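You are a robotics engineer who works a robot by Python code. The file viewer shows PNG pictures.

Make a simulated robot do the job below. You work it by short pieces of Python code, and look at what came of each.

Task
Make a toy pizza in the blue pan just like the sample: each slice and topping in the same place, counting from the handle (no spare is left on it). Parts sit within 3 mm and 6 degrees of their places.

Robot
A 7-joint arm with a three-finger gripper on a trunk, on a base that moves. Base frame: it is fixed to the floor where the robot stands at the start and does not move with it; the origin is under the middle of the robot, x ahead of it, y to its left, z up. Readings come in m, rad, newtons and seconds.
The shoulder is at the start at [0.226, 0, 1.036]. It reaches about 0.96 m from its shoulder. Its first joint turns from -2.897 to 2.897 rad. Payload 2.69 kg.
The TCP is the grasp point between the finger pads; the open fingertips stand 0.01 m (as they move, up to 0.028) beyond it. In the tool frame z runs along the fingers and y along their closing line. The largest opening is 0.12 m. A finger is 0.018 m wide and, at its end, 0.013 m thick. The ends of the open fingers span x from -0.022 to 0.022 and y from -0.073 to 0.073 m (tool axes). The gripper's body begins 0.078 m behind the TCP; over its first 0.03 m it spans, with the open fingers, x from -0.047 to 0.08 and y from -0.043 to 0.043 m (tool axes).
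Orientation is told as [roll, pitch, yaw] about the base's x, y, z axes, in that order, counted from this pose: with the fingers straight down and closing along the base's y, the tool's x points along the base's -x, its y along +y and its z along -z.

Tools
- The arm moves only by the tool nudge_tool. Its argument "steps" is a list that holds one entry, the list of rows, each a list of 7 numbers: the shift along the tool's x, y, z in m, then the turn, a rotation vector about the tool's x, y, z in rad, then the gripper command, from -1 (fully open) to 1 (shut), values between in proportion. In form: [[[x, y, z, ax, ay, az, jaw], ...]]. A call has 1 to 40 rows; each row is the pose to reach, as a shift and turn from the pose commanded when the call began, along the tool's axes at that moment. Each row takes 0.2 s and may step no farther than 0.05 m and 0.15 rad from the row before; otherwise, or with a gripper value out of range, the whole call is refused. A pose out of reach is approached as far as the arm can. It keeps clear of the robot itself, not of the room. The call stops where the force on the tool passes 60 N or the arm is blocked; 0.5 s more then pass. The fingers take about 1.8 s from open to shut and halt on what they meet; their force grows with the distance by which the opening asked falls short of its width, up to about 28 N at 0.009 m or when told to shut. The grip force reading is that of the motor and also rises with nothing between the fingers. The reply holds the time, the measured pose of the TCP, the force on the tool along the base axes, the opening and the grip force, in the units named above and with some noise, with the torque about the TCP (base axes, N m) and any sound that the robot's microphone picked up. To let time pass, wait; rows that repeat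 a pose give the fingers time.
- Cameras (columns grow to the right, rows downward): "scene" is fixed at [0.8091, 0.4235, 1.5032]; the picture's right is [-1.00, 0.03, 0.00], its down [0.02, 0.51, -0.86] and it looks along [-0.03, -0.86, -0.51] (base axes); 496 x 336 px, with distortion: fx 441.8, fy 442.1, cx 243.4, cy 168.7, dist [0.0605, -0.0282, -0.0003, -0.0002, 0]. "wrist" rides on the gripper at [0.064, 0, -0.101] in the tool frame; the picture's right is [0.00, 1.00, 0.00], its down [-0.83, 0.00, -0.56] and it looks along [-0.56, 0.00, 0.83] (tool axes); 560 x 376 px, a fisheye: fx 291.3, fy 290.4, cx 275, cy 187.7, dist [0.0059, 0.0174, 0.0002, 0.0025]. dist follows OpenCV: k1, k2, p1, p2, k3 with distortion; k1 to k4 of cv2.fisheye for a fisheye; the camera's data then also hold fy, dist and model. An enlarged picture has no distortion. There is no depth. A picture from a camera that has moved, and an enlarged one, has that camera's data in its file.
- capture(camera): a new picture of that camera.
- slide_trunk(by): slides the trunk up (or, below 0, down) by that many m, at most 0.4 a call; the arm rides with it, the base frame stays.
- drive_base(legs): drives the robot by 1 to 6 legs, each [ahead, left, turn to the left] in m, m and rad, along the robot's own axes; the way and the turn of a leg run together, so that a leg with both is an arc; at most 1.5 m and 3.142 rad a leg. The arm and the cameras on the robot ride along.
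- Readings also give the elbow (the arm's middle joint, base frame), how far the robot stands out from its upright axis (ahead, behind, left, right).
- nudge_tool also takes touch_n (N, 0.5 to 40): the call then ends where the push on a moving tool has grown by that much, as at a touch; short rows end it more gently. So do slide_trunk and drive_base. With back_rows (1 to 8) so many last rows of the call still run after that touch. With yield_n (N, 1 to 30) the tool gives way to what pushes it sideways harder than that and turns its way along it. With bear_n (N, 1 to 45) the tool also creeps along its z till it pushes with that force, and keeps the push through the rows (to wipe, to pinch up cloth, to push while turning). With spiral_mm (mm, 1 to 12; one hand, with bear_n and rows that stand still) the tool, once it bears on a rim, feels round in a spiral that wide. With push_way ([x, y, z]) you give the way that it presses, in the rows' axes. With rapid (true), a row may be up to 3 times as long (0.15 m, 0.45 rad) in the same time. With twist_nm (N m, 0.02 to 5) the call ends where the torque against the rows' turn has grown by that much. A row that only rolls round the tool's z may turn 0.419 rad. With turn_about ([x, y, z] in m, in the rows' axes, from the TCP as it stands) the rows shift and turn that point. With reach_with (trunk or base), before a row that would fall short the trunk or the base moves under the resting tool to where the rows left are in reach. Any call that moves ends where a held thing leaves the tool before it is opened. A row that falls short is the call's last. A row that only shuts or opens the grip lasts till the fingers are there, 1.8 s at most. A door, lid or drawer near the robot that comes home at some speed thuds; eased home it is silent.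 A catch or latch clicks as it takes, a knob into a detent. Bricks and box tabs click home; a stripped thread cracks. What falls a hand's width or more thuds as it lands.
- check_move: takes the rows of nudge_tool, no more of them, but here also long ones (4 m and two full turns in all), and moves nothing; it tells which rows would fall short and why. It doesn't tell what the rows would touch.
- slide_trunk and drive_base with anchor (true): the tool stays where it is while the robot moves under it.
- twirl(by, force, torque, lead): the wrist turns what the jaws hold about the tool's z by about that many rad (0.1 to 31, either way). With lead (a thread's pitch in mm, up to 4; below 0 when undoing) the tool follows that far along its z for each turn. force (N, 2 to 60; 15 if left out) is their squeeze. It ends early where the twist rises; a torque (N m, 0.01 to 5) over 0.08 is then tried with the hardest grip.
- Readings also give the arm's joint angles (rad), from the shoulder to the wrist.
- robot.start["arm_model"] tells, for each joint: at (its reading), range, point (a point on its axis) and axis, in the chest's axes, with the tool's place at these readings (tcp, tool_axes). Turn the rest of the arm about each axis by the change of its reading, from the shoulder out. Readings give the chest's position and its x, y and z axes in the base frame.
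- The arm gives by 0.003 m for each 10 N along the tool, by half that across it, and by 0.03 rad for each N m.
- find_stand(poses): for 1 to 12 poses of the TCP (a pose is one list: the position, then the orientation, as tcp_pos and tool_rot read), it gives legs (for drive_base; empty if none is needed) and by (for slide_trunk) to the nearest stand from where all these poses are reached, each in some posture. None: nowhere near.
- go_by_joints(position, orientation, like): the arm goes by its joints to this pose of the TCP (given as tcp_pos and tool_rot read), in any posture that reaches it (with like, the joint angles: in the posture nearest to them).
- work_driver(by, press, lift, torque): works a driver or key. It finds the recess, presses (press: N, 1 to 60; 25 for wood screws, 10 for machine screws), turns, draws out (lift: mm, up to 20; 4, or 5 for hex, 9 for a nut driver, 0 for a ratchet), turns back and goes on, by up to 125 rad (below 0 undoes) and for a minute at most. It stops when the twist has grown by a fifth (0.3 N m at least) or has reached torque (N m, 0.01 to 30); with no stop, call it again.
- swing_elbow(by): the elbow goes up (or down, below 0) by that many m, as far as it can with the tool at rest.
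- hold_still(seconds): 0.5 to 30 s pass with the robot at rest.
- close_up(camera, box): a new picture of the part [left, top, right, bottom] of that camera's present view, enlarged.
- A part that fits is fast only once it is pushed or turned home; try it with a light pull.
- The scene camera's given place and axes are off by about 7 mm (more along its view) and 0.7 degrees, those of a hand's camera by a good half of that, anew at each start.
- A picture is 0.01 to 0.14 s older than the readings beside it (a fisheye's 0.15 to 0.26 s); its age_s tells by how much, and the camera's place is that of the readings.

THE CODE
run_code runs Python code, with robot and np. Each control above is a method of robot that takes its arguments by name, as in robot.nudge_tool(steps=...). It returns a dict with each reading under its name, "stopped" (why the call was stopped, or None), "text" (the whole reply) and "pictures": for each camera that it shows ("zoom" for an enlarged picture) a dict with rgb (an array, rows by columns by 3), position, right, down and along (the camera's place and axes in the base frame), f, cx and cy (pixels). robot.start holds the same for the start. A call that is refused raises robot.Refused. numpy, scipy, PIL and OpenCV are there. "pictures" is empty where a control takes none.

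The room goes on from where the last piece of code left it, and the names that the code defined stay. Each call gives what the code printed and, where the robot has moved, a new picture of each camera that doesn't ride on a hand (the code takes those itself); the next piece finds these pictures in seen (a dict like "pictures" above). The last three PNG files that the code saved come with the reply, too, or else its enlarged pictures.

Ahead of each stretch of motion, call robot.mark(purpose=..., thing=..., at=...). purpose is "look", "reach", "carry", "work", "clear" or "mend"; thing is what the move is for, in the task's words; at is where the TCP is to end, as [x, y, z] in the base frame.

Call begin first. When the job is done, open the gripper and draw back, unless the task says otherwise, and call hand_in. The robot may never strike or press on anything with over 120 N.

Request:
begin()

```text
The code runs in /workdir/runs/start0.
time_s: 0.0
tcp_pos: [0.6442, 0.1017, 1.0264]
tool_rot: [0.0, 0.001, 0.001]
ft_force: [0.0, 0.1, -0.1]
wrist_torque: [0.03, 0.02, 0.01]
opening: 0.1199
finger_force: 0.1
joint angles: [-1.19, 1.768, 1.114, 1.864, 1.23, 1.937, 2.358]
elbow: [0.3855, 0.3132, 1.1244]
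trunk travel left (down, up): [-0.613, 0.0]
robot x, y, heading: [-0.0018, 0.0001, -0.002]
stands out: [0.695, 0.306, 0.38, 0.306]
chest position: [0.1258, -0.0007, 1.0351]
chest axes: [[1.0, 0.0, 0.0], [0.0, 1.0, 0.0], [0.0, 0.0, 1.0]]
at 0 s; pictures: scene
```

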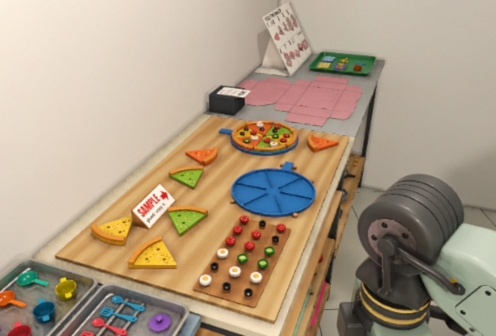

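```python
import numpy as np, cv2
from PIL import Image
print(robot.start.keys())
print(robot.start['text'])
print(robot.start['arm_model'])
for k,v in robot.start['pictures'].items():
    print(k,{a:b for a,b in v.items() if a!='rgb'})
r=robot.capture(camera='wrist')
w=r['pictures']['wrist']
print({a:b for a,b in w.items() if a!='rgb'})
Image.fromarray(w['rgb']).resize((1120,752),Image.LANCZOS).save('w0.png')
r=robot.close_up(camera='scene',box=[210,105,310,170])
z=r['pictures']['zoom'];print({a:b for a,b in z.items() if a!='rgb'},z['rgb'].shape)
Image.fromarray(z['rgb']).save('z0.png')
r=robot.close_up(camera='scene',box=[70,100,370,320])
z1=r['pictures']['zoom'];print({a:b for a,b in z1.items() if a!='rgb'},z1['rgb'].shape)
Image.fromarray(z1['rgb']).save('z1.png')
```

```text
dict_keys(['stopped', 'text', 'time_s', 'tcp_pos', 'tool_rot', 'ft_force', 'wrist_torque', 'opening', 'finger_force', 'joint angles', 'elbow', 'trunk travel left (down, up)', 'robot x, y, heading', 'stands out', 'chest position', 'chest axes', 'pictures', 'arm_model'])
time_s: 0.0
tcp_pos: [0.6442, 0.1017, 1.0264]
tool_rot: [0.0, 0.001, 0.001]
ft_force: [0.0, 0.1, -0.1]
wrist_torque: [0.03, 0.02, 0.01]
opening: 0.1199
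finger_force: 0.1
joint angles: [-1.19, 1.768, 1.114, 1.864, 1.23, 1.937, 2.358]
elbow: [0.3855, 0.3132, 1.1244]
trunk travel left (down, up): [-0.613, 0.0]
robot x, y, heading: [-0.0018, 0.0001, -0.002]
stands out: [0.695, 0.306, 0.38, 0.306]
chest position: [0.1258, -0.0007, 1.0351]
chest axes: [[1.0, 0.0, 0.0], [0.0, 1.0, 0.0], [0.0, 0.0, 1.0]]
{'at': [-1.18997, 1.76715, 1.11387, 1.86349, 1.23028, 1.93679, 2.35881], 'range': [[-2.86234, 2.86234], [-1.15192, 2.16421], [-2.56563, 2.56563], [0.03491, 2.56563], [-2.86234, 2.86234], [-2.00713, 2.00713], [-3.00197, 3.00197]], 'point': [[0.1, 0.0, 0.1], [0.1, 0.0, 0.0], [0.1394, 0.0983, 0.0211], [0.2595, 0.3132, 0.0855], [0.3562, 0.2639, 0.1378], [0.5182, 0.1026, 0.2254], [0.5182, 0.1026, 0.1554]], 'axis': [[0.0, 0.0, -1.0], [0.9284, -0.3716, 0.0], [0.3645, 0.9105, 0.1952], [0.4747, -0.0014, -0.8801], [0.6618, -0.6586, 0.358], [0.7054, 0.7088, -0.0001], [0.0, -0.0001, -1.0]], 'slides': [False, False, False, False, False, False, False], 'tcp': [0.5182, 0.1026, -0.01], 'tool_axes': [[-1.0, 0.0002, 0.0], [0.0002, 1.0, -0.0001], [0.0, -0.0001, -1.0]]}
scene {'position': array([0.8091, 0.4235, 1.5032]), 'right': array([-0.9995,  0.0316,  0.    ]), 'down': array([ 0.0161,  0.5085, -0.8609]), 'along': array([-0.0272, -0.8605, -0.5088]), 'f': 441.8, 'cx': 243.4, 'cy': 168.7, 'fy': 442.1, 'dist': array([ 0.0605, -0.0282, -0.0003, -0.0002,  0.    ]), 'model': 'radial', 'age_s': 0.043}
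wrist {'position': array([0.5805, 0.1031, 1.1287]), 'right': array([-4.2e-03,  1.0e+00, -2.0e-04]), 'down': array([0.8313, 0.0037, 0.5558]), 'along': array([ 0.5558,  0.0022, -0.8313]), 'f': 291.3, 'cx': 275.0, 'cy': 187.7, 'fy': 290.4, 'dist': array([0.0059, 0.0174, 0.0002, 0.0025]), 'model': 'fisheye', 'age_s': 0.163}
{'position': array([0.5805, 0.1031, 1.1287]), 'right': array([-4.2e-03,  1.0e+00, -2.0e-04]), 'down': array([0.8313, 0.0037, 0.5558]), 'along': array([ 0.5558,  0.0022, -0.8313]), 'f': 291.3, 'cx': 275.0, 'cy': 187.7, 'fy': 290.4, 'dist': array([0.0059, 0.0174, 0.0002, 0.0025]), 'model': 'fisheye', 'age_s': 0.163}
{'position': array([0.8091, 0.4235, 1.5032]), 'right': array([-0.9995,  0.0316,  0.    ]), 'down': array([ 0.0161,  0.5085, -0.8609]), 'along': array([-0.0272, -0.8605, -0.5088]), 'f': 2194.5, 'cx': 165.6, 'cy': 320.0, 'age_s': 0.043} (331, 496, 3)
{'position': array([0.8091, 0.4235, 1.5032]), 'right': array([-0.9995,  0.0316,  0.    ]), 'down': array([ 0.0161,  0.5085, -0.8609]), 'along': array([-0.0272, -0.8605, -0.5088]), 'f': 668.0, 'cx': 282.6, 'cy': 103.5, 'age_s': 0.043} (331, 496, 3)
at 0 s; pictures: w0.png, z0.png, z1.png
```

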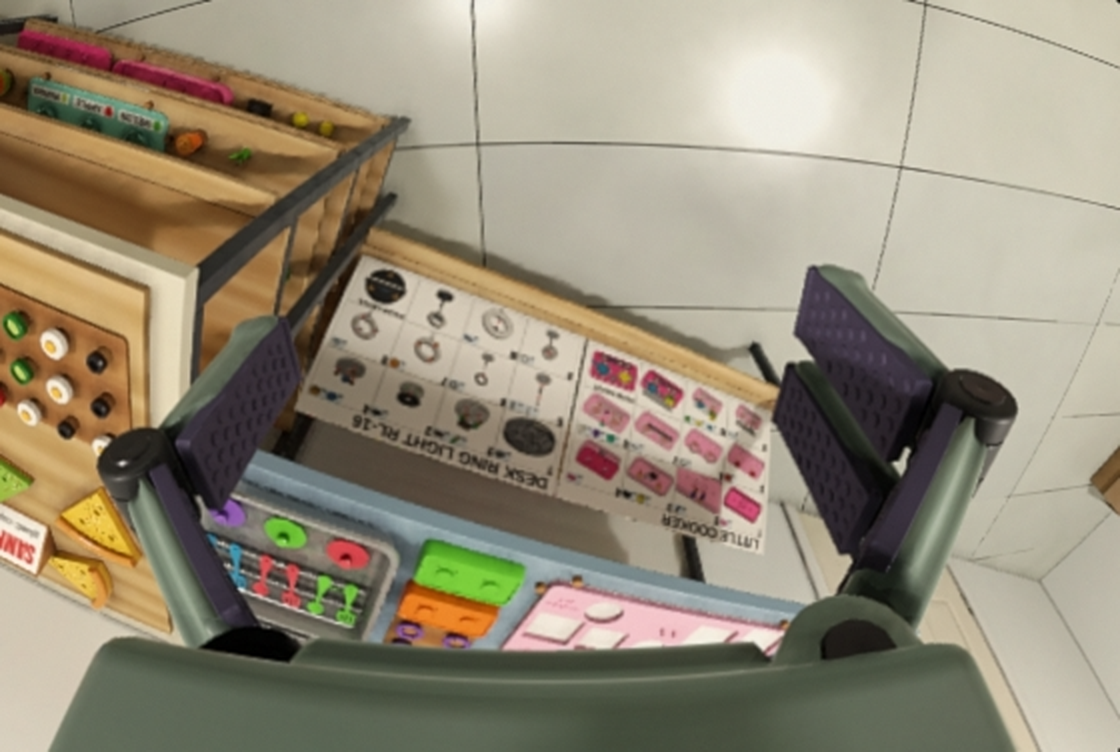

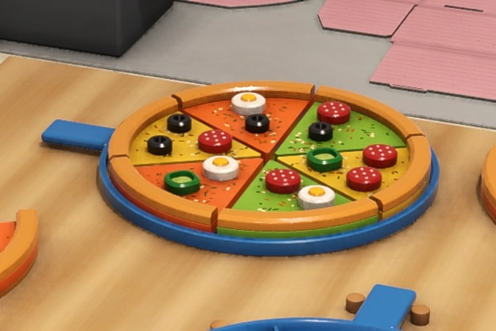

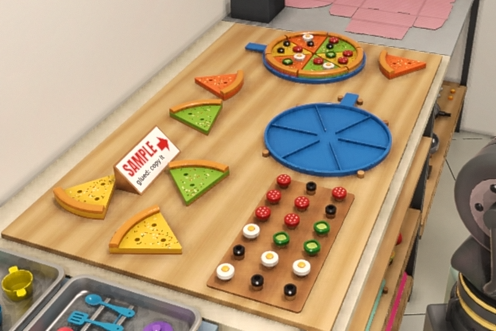

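```python
def zoom(cam,box,name=None,scale=2):
    r=robot.close_up(camera=cam,box=box)
    z=r['pictures']['zoom']
    if name:
        im=Image.fromarray(z['rgb']); im.resize((im.width*scale,im.height*scale),Image.BICUBIC).save(name)
    return z
zs=zoom('scene',[222,110,304,165],'a.png')
zp=zoom('scene',[226,157,320,221],'b.png')
zt=zoom('scene',[175,208,320,308],'c.png')
for z in (zs,zp,zt): print({a:b for a,b in z.items() if a in('f','cx','cy')})
```

```text
{'f': 2660.4, 'cx': 130.0, 'cy': 352.8}
{'f': 2285.5, 'cx': 95.0, 'cy': 60.2}
{'f': 1471.2, 'cx': 234.2, 'cy': -130.5}
at 0 s; pictures: a.png, b.png, c.png
```

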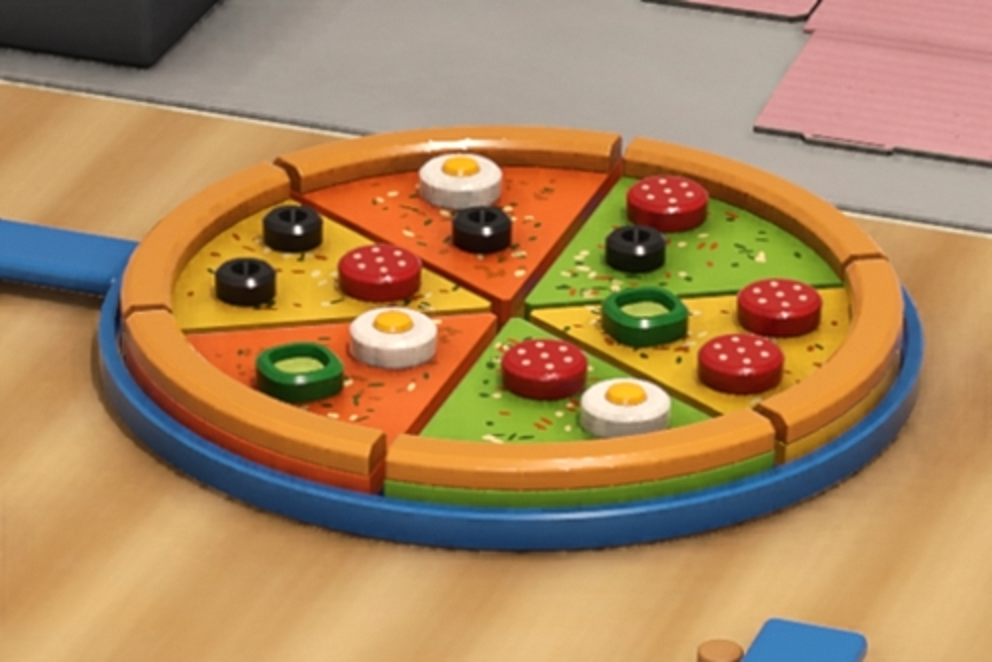

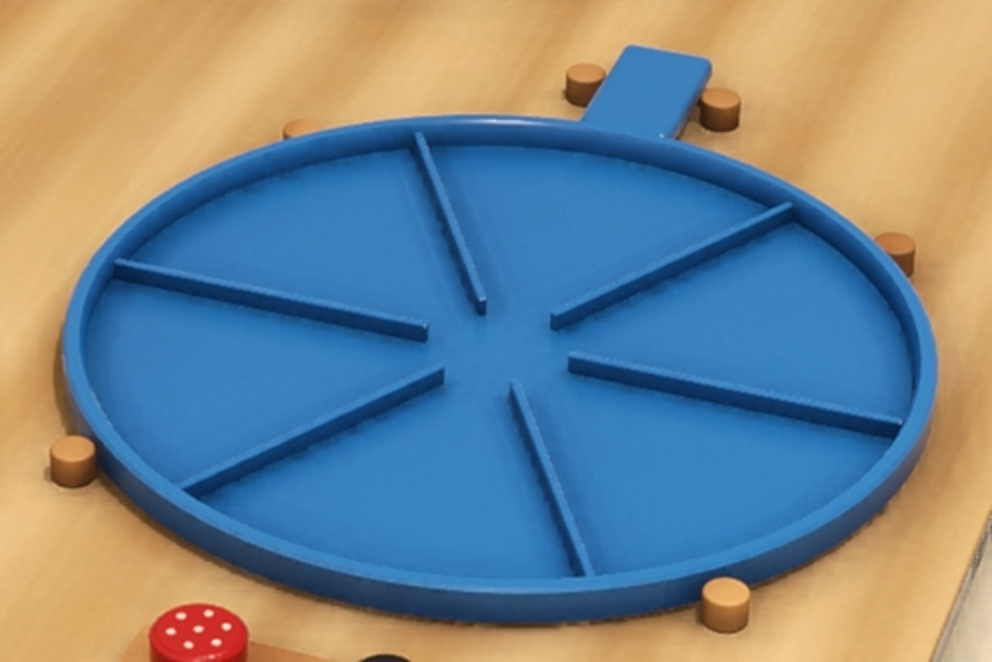

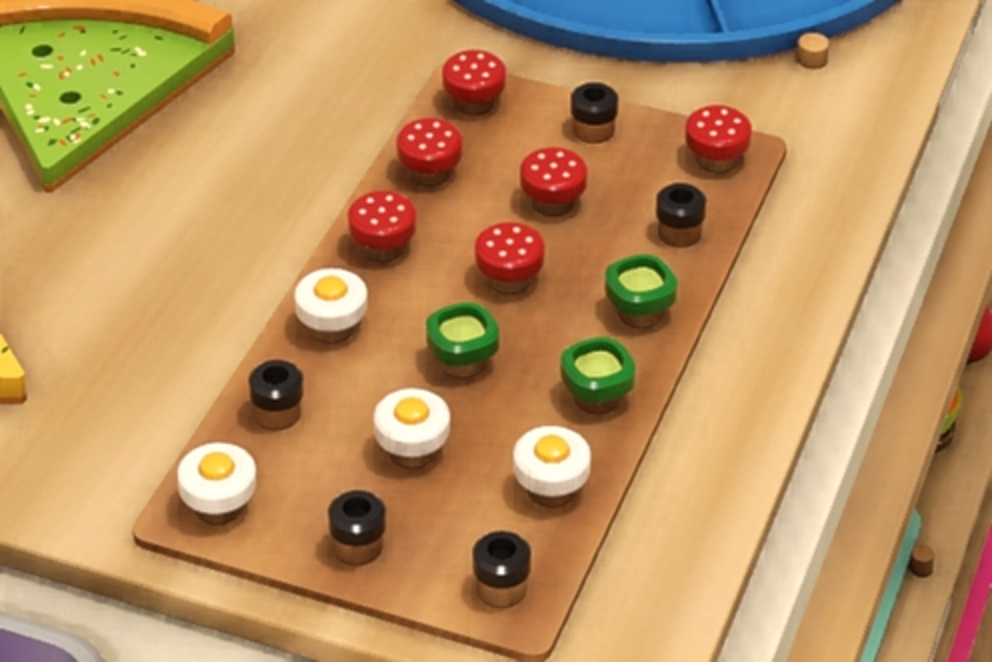

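```python
za=zoom('scene',[85,205,185,275],'a.png')
zb=zoom('scene',[150,140,240,200],'b.png')
zc=zoom('scene',[150,190,232,245],'c.png')
```

```text
at 0 s; pictures: a.png, b.png, c.png
```

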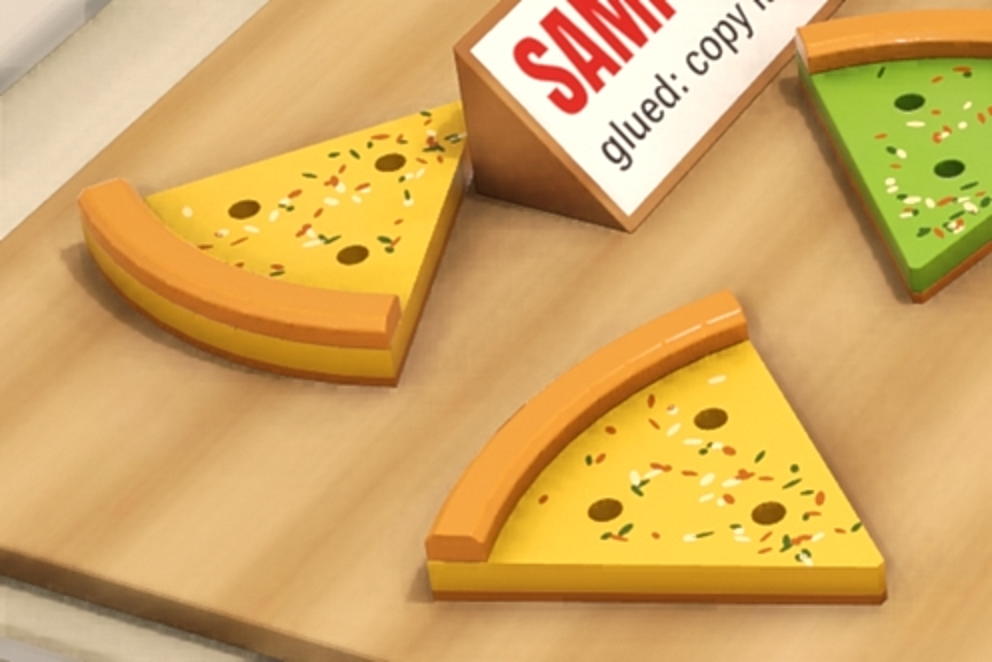

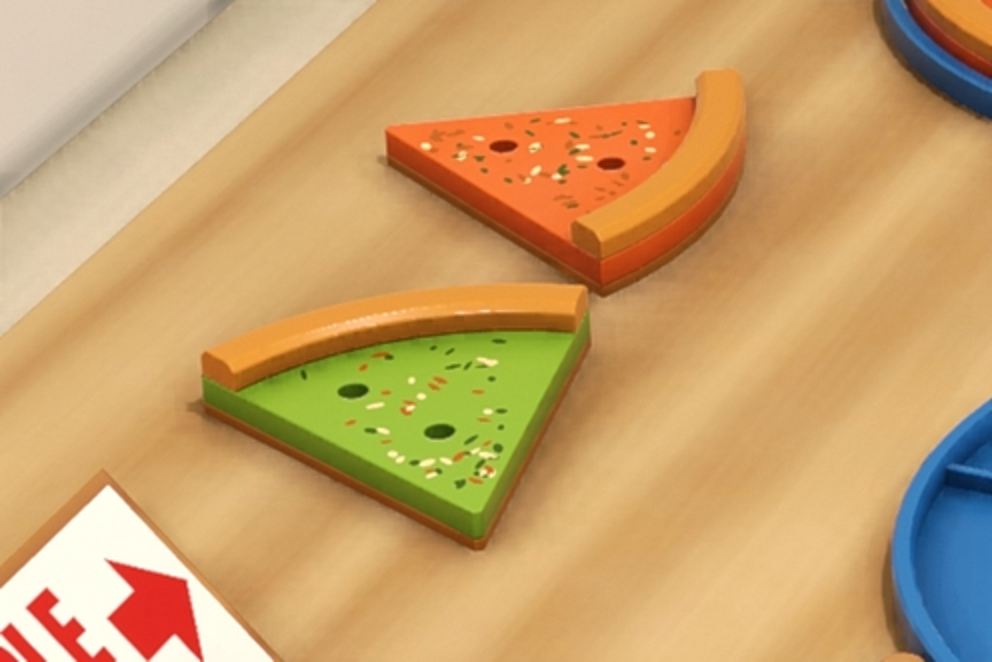

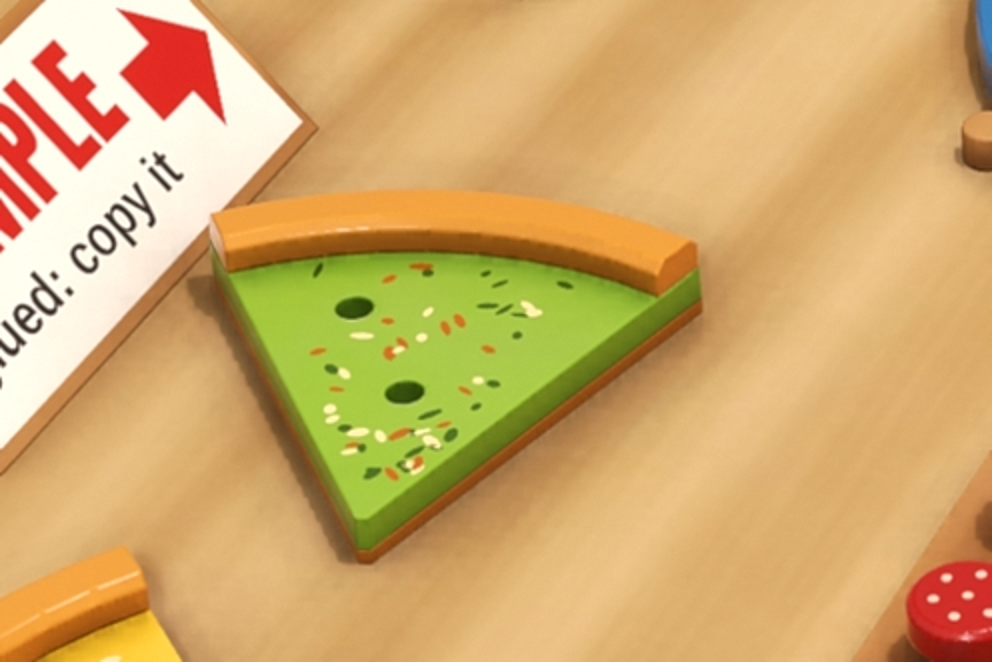

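```python
zd=zoom('scene',[282,115,364,170],'a.png')
ze=zoom('scene',[115,178,197,233],'b.png')
zf=zoom('scene',[0,0,496,336],'c.png')
```

```text
at 0 s; pictures: a.png, b.png, c.png
```

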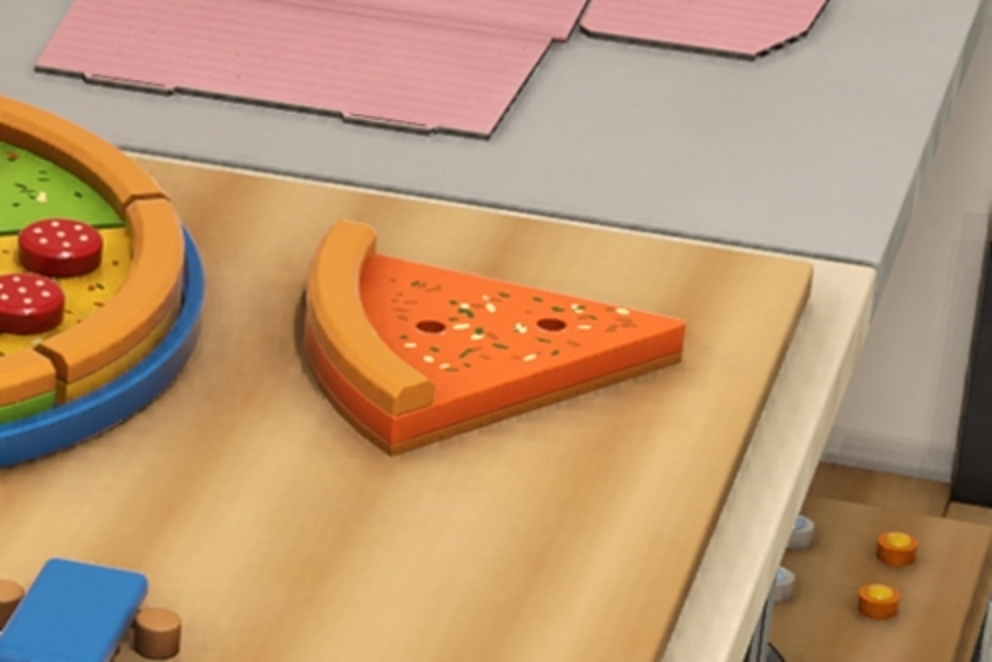

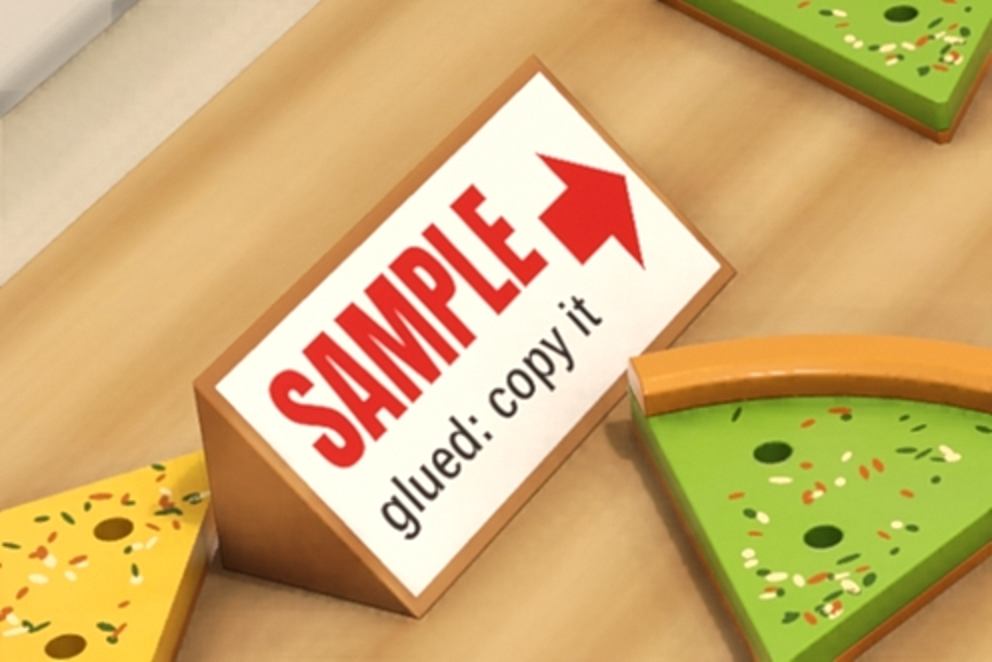

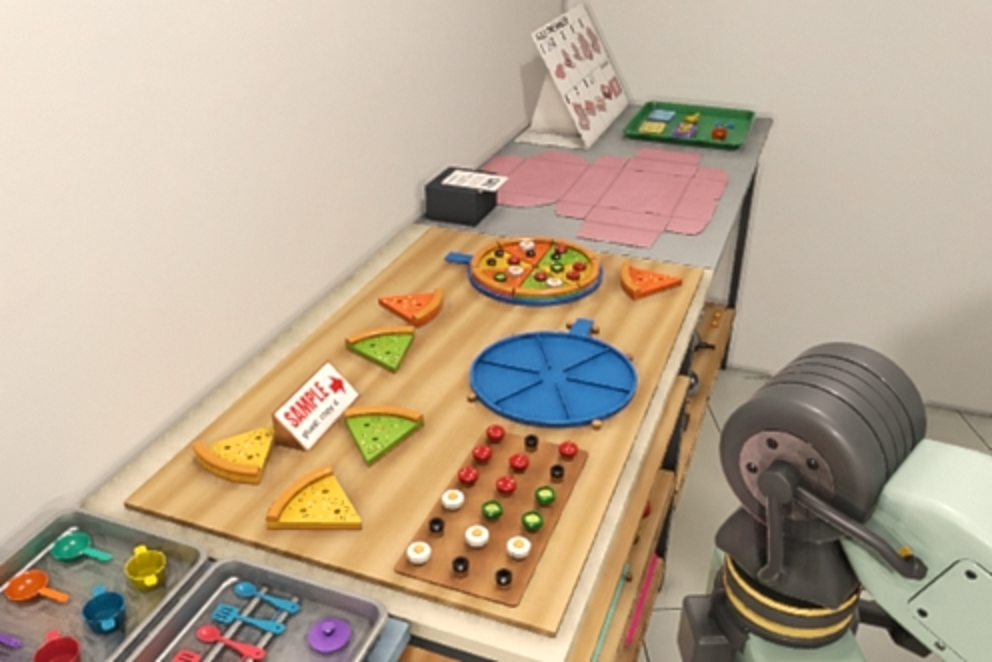

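```python
def ray(p,u,v):
    """unit ray in base frame for pixel u,v of picture dict p"""
    f=p['f']; fy=p.get('fy',f)
    m=p.get('model')
    K=np.array([[f,0,p['cx']],[0,fy,p['cy']],[0,0,1.]])
    pt=np.array([[[u,v]]],float)
    if m=='fisheye':
        xd,yd=(u-p['cx'])/f,(v-p['cy'])/fy
        td=np.hypot(xd,yd); k=p['dist']; t=td
        for _ in range(20):
            g=t*(1+k[0]*t**2+k[1]*t**4+k[2]*t**6+k[3]*t**8)-td
            dg=1+3*k[0]*t**2+5*k[1]*t**4+7*k[2]*t**6+9*k[3]*t**8
            t-=g/dg
        s=np.sin(t)/td if td>1e-9 else 1
        c=np.array([xd*s,yd*s,np.cos(t)])
    elif m=='radial':
        x,y=cv2.undistortPoints(pt,K,np.array(p['dist']))[0,0]; c=np.array([x,y,1])
    else:
        c=np.array([(u-p['cx'])/f,(v-p['cy'])/fy,1])
    d=c[0]*np.array(p['right'])+c[1]*np.array(p['down'])+c[2]*np.array(p['along'])
    return d/np.linalg.norm(d)
def proj(p,X):
    X=np.atleast_2d(X)-np.array(p['position'])
    c=np.stack([X@np.array(p['right']),X@np.array(p['down']),X@np.array(p['along'])],1)
    f=p['f']; fy=p.get('fy',f); m=p.get('model')
    if m=='fisheye':
        r=np.hypot(c[:,0],c[:,1]); t=np.arctan2(r,c[:,2]); k=p['dist']
        td=t*(1+k[0]*t**2+k[1]*t**4+k[2]*t**6+k[3]*t**8)
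        x=c[:,0]/r*td; y=c[:,1]/r*td
    else:
        x=c[:,0]/c[:,2]; y=c[:,1]/c[:,2]
        if m=='radial':
            k1,k2,p1,p2,k3=p['dist']; r2=x*x+y*y; g=1+k1*r2+k2*r2**2+k3*r2**3
            x,y=x*g+2*p1*x*y+p2*(r2+2*x*x), y*g+p1*(r2+2*y*y)+2*p2*x*y
    return np.stack([x*f+p['cx'],y*fy+p['cy']],1)
def onz(p,u,v,z):
    d=ray(p,u,v); o=np.array(p['position']); return o+d*(z-o[2])/d[2]
def tri(obs):
    A=np.zeros((3,3));b=np.zeros(3)
    for p,u,v in obs:
        d=ray(p,u,v);M=np.eye(3)-np.outer(d,d);A+=M;b+=M@np.array(p['position'])
    X=np.linalg.solve(A,b)
    e=[np.linalg.norm(np.cross(X-np.array(p['position']),ray(p,u,v))) for p,u,v in obs]
    return X,e
def h(u,v,s=2): return ((u+0.5)/s-0.5,(v+0.5)/s-0.5)
w0=w
for a,b in [((54,343),(552,450)),((96,361),(502,545)),((58,389),(412,412)),((101,405),(357,505)),((67,428),(275,374)),((28,412),(330,290)),((13,324),(597,362)),((21,369),(462,327))]:
    X,e=tri([(w0,*h(*a)),(zt,*h(*b))]); print(X.round(4),np.round(e,4))
zw=zoom('wrist',[0,130,100,310],'a.png')
print({a:b for a,b in zw.items() if a!='rgb'})
```

```text
[ 0.7582 -0.2891  0.8166] [0.0048 0.0048]
[ 0.7766 -0.2497  0.8147] [0.0047 0.0047]
[ 0.8034 -0.3098  0.8163] [0.0058 0.0058]
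[ 0.8225 -0.271   0.8116] [0.0044 0.0044]
[ 0.85   -0.3319  0.8124] [0.0045 0.0045]
[ 0.8309 -0.3718  0.8158] [0.0059 0.0059]
[ 0.7397 -0.3325  0.8156] [0.0059 0.0059]
[ 0.7852 -0.3535  0.8135] [0.0056 0.0056]
{'position': array([0.5805, 0.1031, 1.1287]), 'right': array([-4.2e-03,  1.0e+00, -2.0e-04]), 'down': array([0.8313, 0.0037, 0.5558]), 'along': array([ 0.5558,  0.0022, -0.8313]), 'f': 602.6, 'cx': 921.0, 'cy': 171.6, 'age_s': 0.163}
at 0 s; pictures: a.png
```

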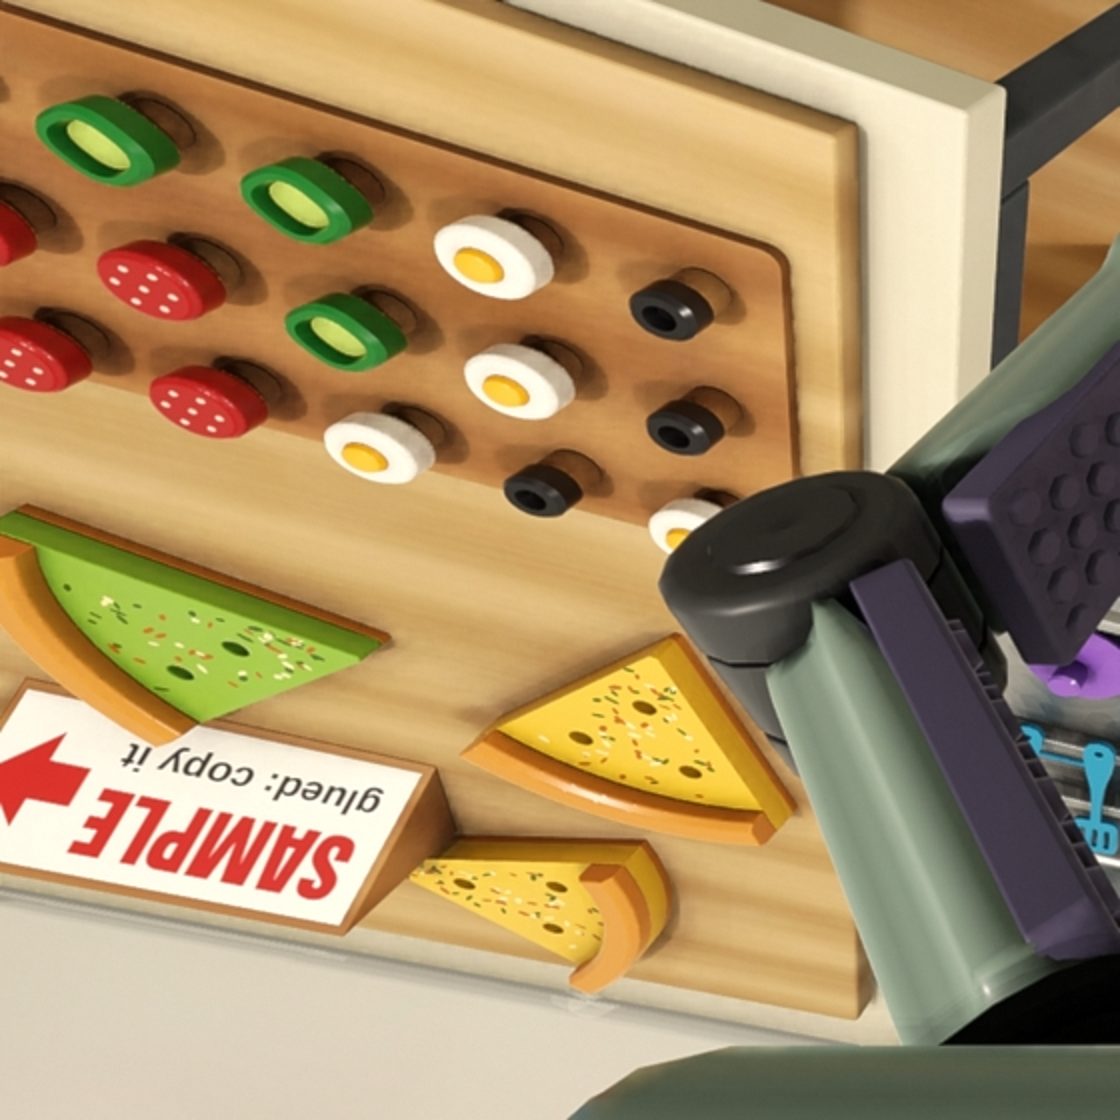

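```python
def ortho(pics,z,xr,yr,res=0.001):
    # image: rows = -x (ahead is up), cols = -y (left is left)
    xs=np.arange(xr[1],xr[0],-res); ys=np.arange(yr[1],yr[0],-res)
    X,Y=np.meshgrid(xs,ys,indexing='ij')
    P=np.stack([X.ravel(),Y.ravel(),np.full(X.size,z)],1)
    out=np.zeros(X.shape+(3,),np.uint8)
    if isinstance(pics,dict): pics=[pics]
    for p in pics:
        uv=proj(p,P).astype(np.float32)
        mx=uv[:,0].reshape(X.shape); my=uv[:,1].reshape(X.shape)
        im=cv2.remap(p['rgb'],mx,my,cv2.INTER_CUBIC)
        H,W=p['rgb'].shape[:2]
        ok=(mx>=0)&(mx<=W-1)&(my>=0)&(my<=H-1)
        out[ok]=im[ok]
    return out
def grid(im,xr,yr,res,step=0.1):
    im=im.copy()
    for x in np.arange(np.ceil(xr[0]/step)*step,xr[1],step):
        r=int(round((xr[1]-x)/res)); cv2.line(im,(0,r),(im.shape[1],r),(0,0,0),1); cv2.putText(im,'%.2f'%x,(2,r-2),0,0.45,(255,0,255),1)
    for y in np.arange(np.ceil(yr[0]/step)*step,yr[1],step):
        c=int(round((yr[1]-y)/res)); cv2.line(im,(c,0),(c,im.shape[0]),(0,0,0),1); cv2.putText(im,'%.2f'%y,(c+2,12),0,0.45,(255,0,255),1)
    return im
xr=(0.3,1.35);yr=(-1.35,0.0)
im=ortho([zf,z1,zs,zp,zt,za,zb,zc,zd],0.795,xr,yr,0.001)
Image.fromarray(grid(im,xr,yr,0.001)).save('a.png')
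```

```text
at 0 s; pictures: a.png
```

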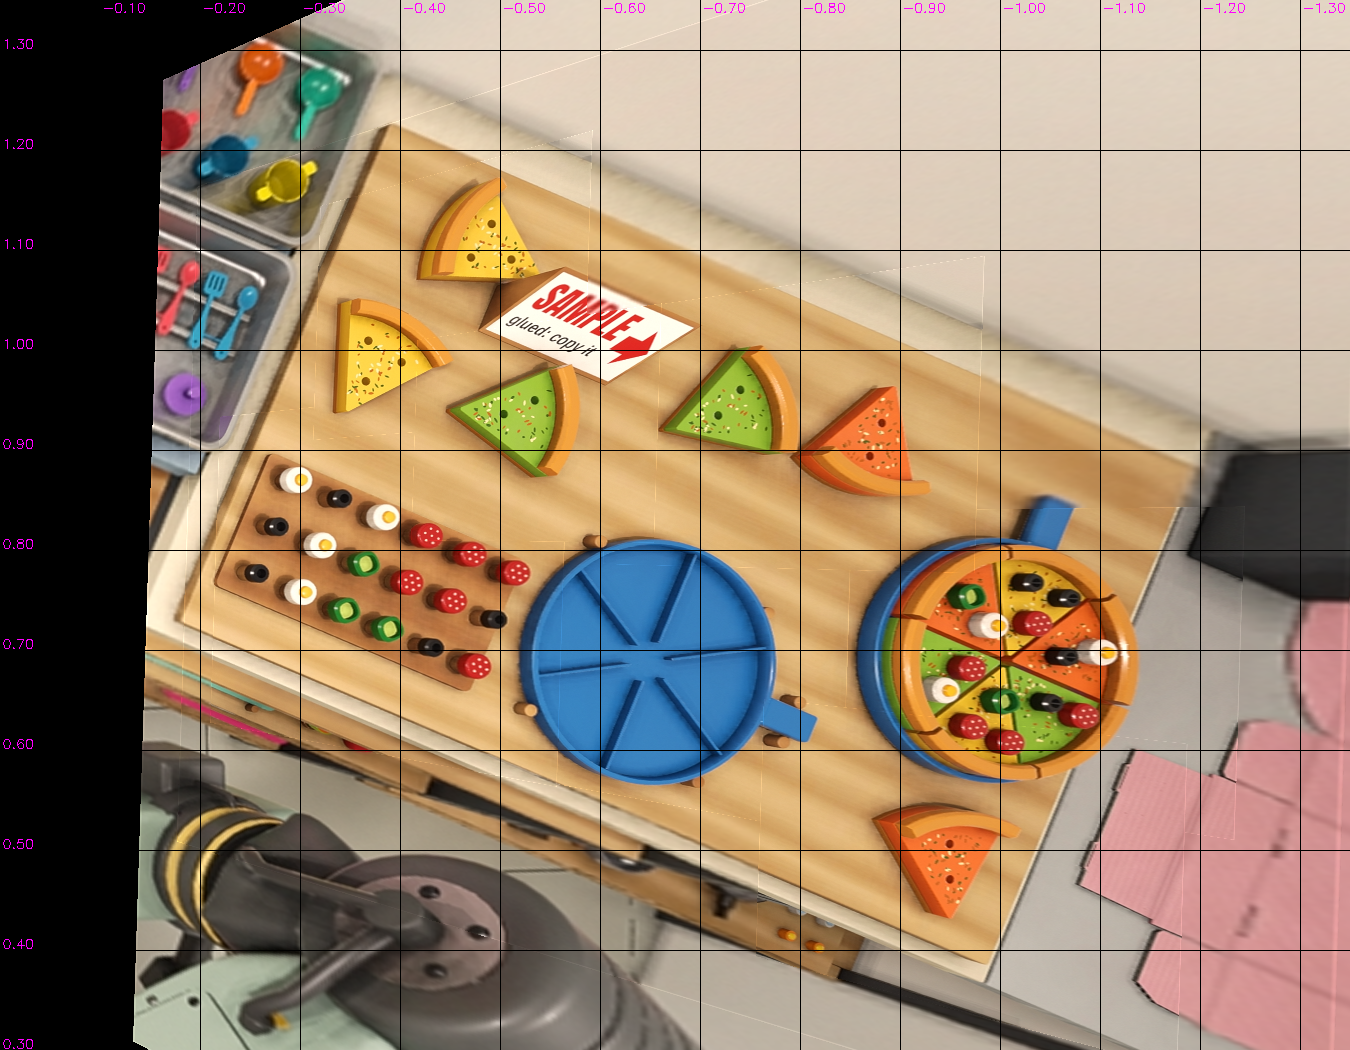

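```python
print('leg foot',onz(w0,*h(405,122),0.0))
print('table corner',onz(w0,*h(197,268),0.78), onz(w0,*h(0,195),0.78))
print('2nd leg foot',onz(w0,*h(392,198),0.0))
zw2=zoom('wrist',[0,0,220,150],'a.png')
# slices from scene (top face z~0.805)
zt_=0.805
def P(p,u,v,z): return onz(p,*h(u,v),z)
S={'YA':(za,[(768,513),(710,418),(605,510)],(882,563)),
   'YB':(za,[(390,162),(352,255),(244,209)],None),
   'GA':(zc,[(404,392),(354,307)],(364,517)),
   'GB':(zb,[(439,431),(353,391)],(478,511)),
   'OA':(zb,[(503,146),(610,163)],(387,128)),
   'OB':(zd,[(551,324),(430,326)],(684,322))}
for k,(p,hs,ap) in S.items():
    H=[P(p,*q,zt_)[:2] for q in hs]
    A=P(p,*ap,zt_)[:2] if ap else None
    print(k,np.round(H,4).tolist(),A, [round(np.linalg.norm(x-A),4) for x in H] if ap else None,[round(np.degrees(np.arctan2(*(x-A)[::-1])),1) for x in H] if ap else None)
```

```text
leg foot [ 0.74584808 -0.17689792  0.        ]
table corner [ 0.72025814 -0.15294167  0.78      ] [ 0.63830135 -0.34382315  0.78      ]
2nd leg foot [ 0.90140684 -0.21706971  0.        ]
YA [[0.967, -0.3542], [0.9858, -0.3897], [1.0069, -0.3566]] [ 0.93749741 -0.33577107] [np.float64(0.0348), np.float64(0.0724), np.float64(0.0724)] [np.float64(-32.1), np.float64(-48.1), np.float64(-16.7)]
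YB [[1.087, -0.4978], [1.089, -0.4577], [1.122, -0.4783]] None None None
GA [[0.9347, -0.4902], [0.9482, -0.521]] [ 0.93934153 -0.4481699 ] [np.float64(0.0423), np.float64(0.0733)] [np.float64(-96.4), np.float64(-83.1)]
GB [[0.9333, -0.7016], [0.9584, -0.7232]] [ 0.92011592 -0.66127735] [np.float64(0.0424), np.float64(0.0728)] [np.float64(-71.9), np.float64(-58.3)]
OA [[0.9258, -0.8628], [0.8934, -0.8512]] [ 0.9614848  -0.87530913] [np.float64(0.0378), np.float64(0.0723)] [np.float64(160.7), np.float64(160.5)]
OB [[0.476, -0.9301], [0.5109, -0.9299]] [ 0.43749602 -0.93013237] [np.float64(0.0385), np.float64(0.0734)] [np.float64(0.1), np.float64(0.2)]
at 0 s; pictures: a.png
```

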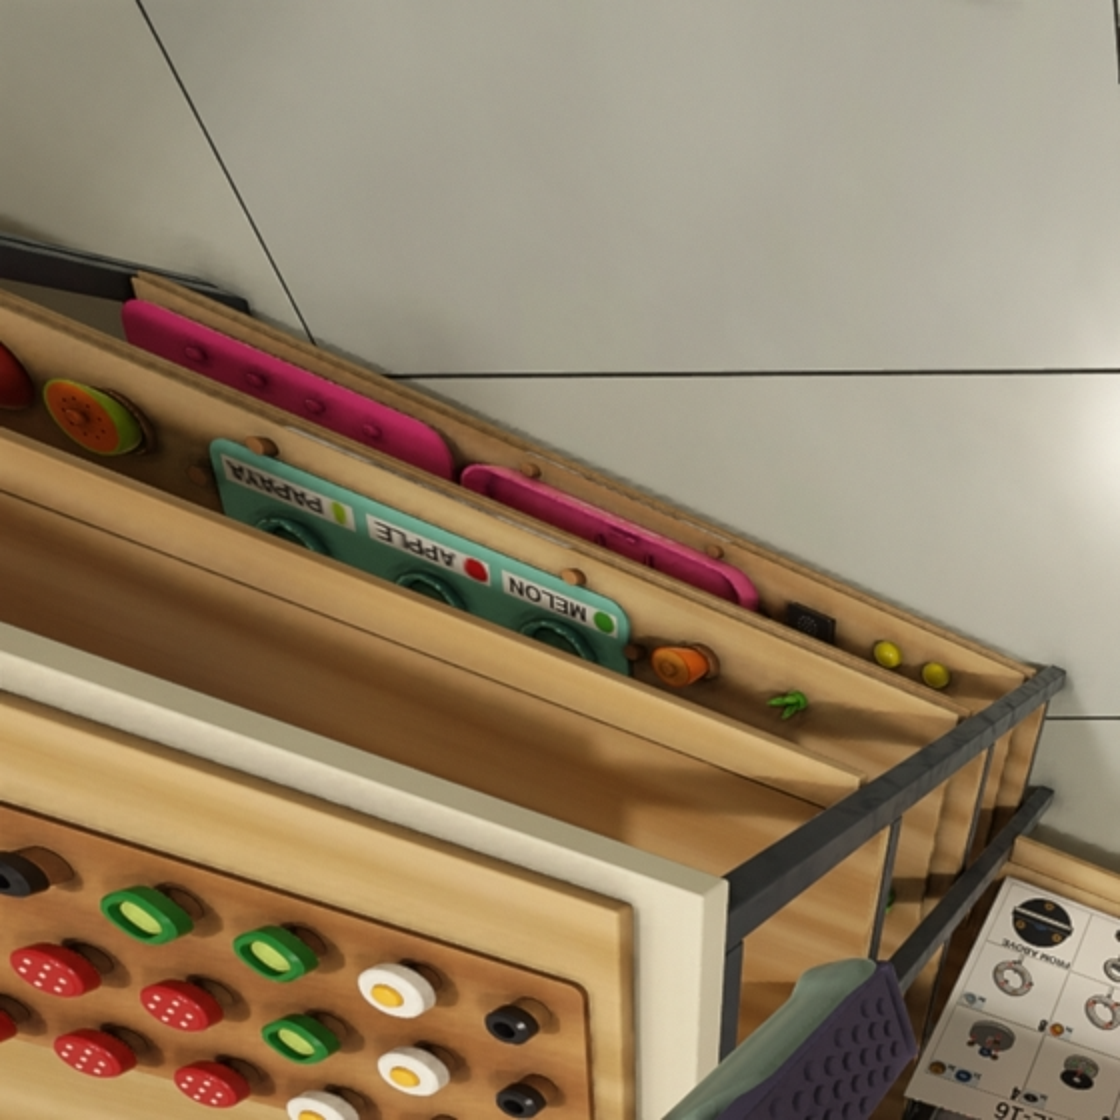

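```python
from scipy.spatial.transform import Rotation as Rot
from scipy.optimize import least_squares
AM=robot.start['arm_model']
R0=np.diag([-1.,1,-1])
def Rtool(rpy): return Rot.from_euler('xyz',rpy).as_matrix()@R0
def rpy_of(R): return Rot.from_matrix(R@R0.T).as_euler('xyz')
def fk(q,full=False):
    R=np.eye(3);t=np.zeros(3);pts=[]
    for i in range(7):
        a=np.array(AM['axis'][i]);a=a/np.linalg.norm(a);p=np.array(AM['point'][i])
        pts.append(R@p+t)
        Ri=Rot.from_rotvec(a*(q[i]-AM['at'][i])).as_matrix()
        t=R@(p-Ri@p)+t;R=R@Ri
    T=R@np.array(AM['tcp'])+t; Rr=R@np.array(AM['tool_axes']).T
    return (T,Rr,pts) if full else (T,Rr)
print(fk(np.zeros(7),True))
d=np.radians
pan=np.array([0.69,-0.645])
def e(a): return np.array([np.cos(a),np.sin(a)])
g={'YA':((0.9375,-0.3358),-32,55,-112.6,-23),'YB':((1.071,-0.529),62,-28,67.4,-23),'GA':((0.939,-0.448),-96,174,127.4,37),'GB':((0.920,-0.661),-72,18,7.4,97),'OA':((0.9615,-0.875),160.6,70.6,187.4,97),'OB':((0.4375,-0.930),0,90,-52.6,37)}
poses=[]
for k,(A,th,psi,th2,psi2) in g.items():
    p=np.array(A)+0.103*e(d(th)); poses.append([*p,0.815,0,0,d(psi)])
    p=pan+0.108*e(d(th2)); poses.append([*p,0.82,0,0,d(psi2)])
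print(np.round(poses,3))
r=robot.find_stand(poses=[list(map(float,p)) for p in poses]);print(r['text'])
```

```text
(array([ 1.00137125e-01, -5.43168507e-05, -9.55413476e-01]), array([[-9.99999982e-01, -1.60415090e-04,  2.26264460e-04],
       [-1.60449396e-04,  1.00000000e+00, -1.51625824e-04],
       [-2.26220135e-04, -1.51662125e-04, -9.99999968e-01]]), [array([0.1, 0. , 0.1]), array([0.1, 0. , 0. ]), array([ 1.00033660e-01, -5.06763988e-05, -1.07983593e-01]), array([ 1.35285787e-01, -1.02986788e-04, -3.59996816e-01]), array([ 9.99907262e-02, -6.36170705e-05, -4.75196326e-01]), array([ 1.00078929e-01, -3.02032339e-05, -7.20013485e-01]), array([ 1.00099706e-01, -4.57779383e-05, -7.90013480e-01])])
[[ 1.025 -0.39   0.815  0.     0.     0.96 ]
 [ 0.648 -0.745  0.82   0.     0.    -0.401]
 [ 1.119 -0.438  0.815  0.     0.    -0.489]
 [ 0.732 -0.545  0.82   0.     0.    -0.401]
 [ 0.928 -0.55   0.815  0.     0.     3.037]
 [ 0.624 -0.559  0.82   0.     0.     0.646]
 [ 0.952 -0.759  0.815  0.     0.     0.314]
 [ 0.797 -0.631  0.82   0.     0.     1.693]
 [ 0.864 -0.841  0.815  0.     0.     1.232]
 [ 0.583 -0.659  0.82   0.     0.     1.693]
 [ 0.54  -0.93   0.815  0.     0.     1.571]
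 [ 0.756 -0.731  0.82   0.     0.     0.646]]
legs: [[0.3, -0.3, 0.0]]
by: 0.0
at 0 s; pictures: scene
```

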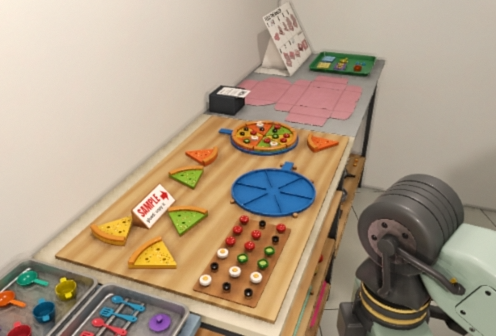

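```python
lo=np.array(AM['range'])[:,0];hi=np.array(AM['range'])[:,1]
def ik(p,R,q0,chest,hd,wel=0.02):
    Rc=Rot.from_euler('z',hd).as_matrix()
    pl=Rc.T@(np.array(p)-chest);Rl=Rc.T@R
    def f(q):
        T,Rr,pts=fk(q,True)
        return np.r_[(T-pl)*100,Rot.from_matrix(Rr@Rl.T).as_rotvec()*30,(q-q0)*0.02,(pts[3][2]-0.09)*wel*10]
    s=least_squares(f,np.clip(q0,lo+1e-3,hi-1e-3),bounds=(lo,hi))
    T,Rr,pts=fk(s.x,True)
    return s.x,np.linalg.norm(T-pl),Rc@pts[3]+chest
hd=-0.395
U=e(hd);V=e(hd+np.pi/2)
for ub,vb in [(0.324,-0.09),(0.31,-0.10)]:
    b=ub*U+vb*V; chest=np.r_[b+0.126*U,1.0351]
    print('base',b)
    for i,p in enumerate(poses+[[0.684,-0.46,0.83,0,0,1.0],[0.777,-0.25,0.83,0,0,1.0],[0.73,-0.36,0.83,0,0,1.0]]):
        q0=np.array(AM['at']);q0[6]=2.3-(p[5]-hd)*0.8
        q,er,el=ik(p[:3],Rtool(p[3:]),q0,chest,hd)
        print(i,q.round(2),round(er,4),el.round(2))
```

```text
base [ 0.26441815 -0.20774754]
0 [-1.    1.75  1.71  1.57  1.39  1.43  1.24] 0.0 [ 0.79 -0.12  1.09]
1 [-0.13  1.77  1.66  1.87  1.41  1.42  1.42] 0.0 [ 0.8  -0.42  1.1 ]
2 [-0.68  1.7   1.75  1.02  1.37  1.48  2.91] 0.0 [ 0.83 -0.23  1.07]
3 [-0.77  1.78  1.6   2.29  1.44  1.41  1.64] 0.0 [ 0.81 -0.2   1.11]
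4 [-0.74  1.77  1.7   1.72  1.4   1.42 -1.25] 0.0 [ 0.82 -0.21  1.1 ]
5 [-0.58  1.78  1.58  2.47  1.44  1.4   0.23] 0.0 [ 0.83 -0.26  1.11]
6 [-0.11  1.7   1.75  0.99  1.37  1.49  1.57] 0.0 [ 0.81 -0.43  1.07]
7 [-0.55  1.77  1.66  1.93  1.41  1.42 -0.3 ] 0.0 [ 0.83 -0.27  1.1 ]
8 [0.09 1.69 1.76 0.95 1.36 1.49 0.49] 0.0 [ 0.77 -0.49  1.07]
9 [-0.23  1.78  1.62  2.23  1.43  1.41 -0.93] 0.0 [ 0.81 -0.39  1.11]
10 [ 0.5   1.72  1.76  1.17  1.36  1.46 -0.47] 0.0 [ 0.67 -0.59  1.08]
11 [-0.26  1.76  1.68  1.73  1.4   1.43  0.65] 0.0 [ 0.82 -0.38  1.1 ]
12 [-1.03  1.84  1.53  2.57  1.39  1.37  0.23] 0.0015 [ 0.77 -0.12  1.13]
13 [-1.78  1.77  1.54  2.45  1.42  1.44  1.08] 0.0 [0.57 0.05 1.11]
14 [-1.45  1.9   1.55  2.57  1.36  1.31  0.66] 0.0032 [ 0.67 -0.02  1.15]
base [ 0.24764812 -0.21159019]
0 [-0.97  1.75  1.72  1.49  1.38  1.44  1.29] 0.0 [ 0.77 -0.13  1.09]
1 [-0.16  1.77  1.67  1.86  1.41  1.42  1.46] 0.0 [ 0.79 -0.42  1.1 ]
2 [-0.63  1.68  1.75  0.91  1.37  1.5   2.98] 0.0 [ 0.81 -0.25  1.07]
3 [-0.8   1.78  1.61  2.26  1.43  1.41  1.7 ] 0.0 [ 0.79 -0.19  1.11]
4 [-0.73  1.76  1.71  1.67  1.39  1.42 -1.2 ] 0.0 [ 0.8  -0.21  1.1 ]
5 [-0.63  1.78  1.58  2.45  1.44  1.4   0.29] 0.0 [ 0.81 -0.25  1.11]
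6 [-0.1   1.69  1.75  0.92  1.37  1.5   1.63] 0.0 [ 0.79 -0.44  1.07]
7 [-0.57  1.77  1.66  1.9   1.41  1.42 -0.26] 0.0 [ 0.81 -0.27  1.1 ]
8 [0.09 1.68 1.76 0.9  1.37 1.5  0.54] 0.0 [ 0.76 -0.5   1.07]
9 [-0.27  1.78  1.62  2.22  1.43  1.41 -0.88] 0.0 [ 0.8  -0.38  1.11]
10 [ 0.46  1.72  1.76  1.18  1.36  1.46 -0.44] 0.0 [ 0.66 -0.59  1.08]
11 [-0.28  1.76  1.69  1.71  1.4   1.43  0.69] 0.0 [ 0.8  -0.38  1.1 ]
12 [-1.06  1.78  1.52  2.54  1.41  1.42  0.28] 0.0 [ 0.75 -0.11  1.11]
13 [-1.76  1.77  1.55  2.4   1.42  1.44  1.11] 0.0 [0.56 0.04 1.11]
14 [-1.46  1.78  1.52  2.54  1.41  1.43  0.67] 0.0 [ 0.66 -0.01  1.11]
at 0 s; pictures: none, as the robot has not moved
```

```python
hd=-0.40;U=e(hd);V=e(hd+np.pi/2)
b=np.array([0.232,-0.211])
Vm=np.array([[np.sin(hd),-(1-np.cos(hd))],[1-np.cos(hd),np.sin(hd)]])/hd
al=np.linalg.solve(Vm,b)
tc=b+0.644*U+0.1017*V
robot.mark(purpose='reach',thing='yellow slice',at=[float(tc[0]),float(tc[1]),1.026])
r=robot.drive_base(legs=[[float(al[0]),float(al[1]),hd]])
print(r['text'])
LOG=[]
def snap(name=None,scale=2):
    r=robot.capture(camera='wrist'); p=r['pictures']['wrist']
    if name: Image.fromarray(p['rgb']).resize((560*scale,376*scale),Image.BICUBIC).save(name)
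    return r,p
r1,w1=snap('a.png'); print(r1['text'], r1.keys()); print({a:b for a,b in w1.items() if a!='rgb'})
```

```text
time_s: 2.4
tcp_pos: [0.8639, -0.3683, 1.0259]
tool_rot: [0.001, 0.0, -0.403]
ft_force: [0.1, 0.8, -1.0]
wrist_torque: [0.02, 0.01, 0.01]
opening: 0.1199
finger_force: 0.0
joint angles: [-1.19, 1.768, 1.114, 1.864, 1.23, 1.937, 2.358]
elbow: [0.7054, -0.0724, 1.1206]
trunk travel left (down, up): [-0.613, 0.0]
robot x, y, heading: [0.2282, -0.208, -0.403]
stands out: [0.696, 0.306, 0.38, 0.306]
chest position: [0.3464, -0.2592, 1.0363]
chest axes: [[0.9196, -0.3927, -0.0002], [0.3927, 0.9196, 0.0001], [0.0002, -0.0001, 1.0]]
taken dict_keys(['stopped', 'text', 'taken', 'pictures'])
{'position': array([ 0.8041, -0.342 ,  1.1286]), 'right': array([ 3.883e-01,  9.215e-01, -6.000e-04]), 'down': array([ 0.7659, -0.3224,  0.5563]), 'along': array([ 0.5124, -0.2165, -0.831 ]), 'f': 291.3, 'cx': 275.0, 'cy': 187.7, 'fy': 290.4, 'dist': array([0.0059, 0.0174, 0.0002, 0.0025]), 'model': 'fisheye', 'age_s': 0.173}
at 2 s; pictures: scene, a.png
```

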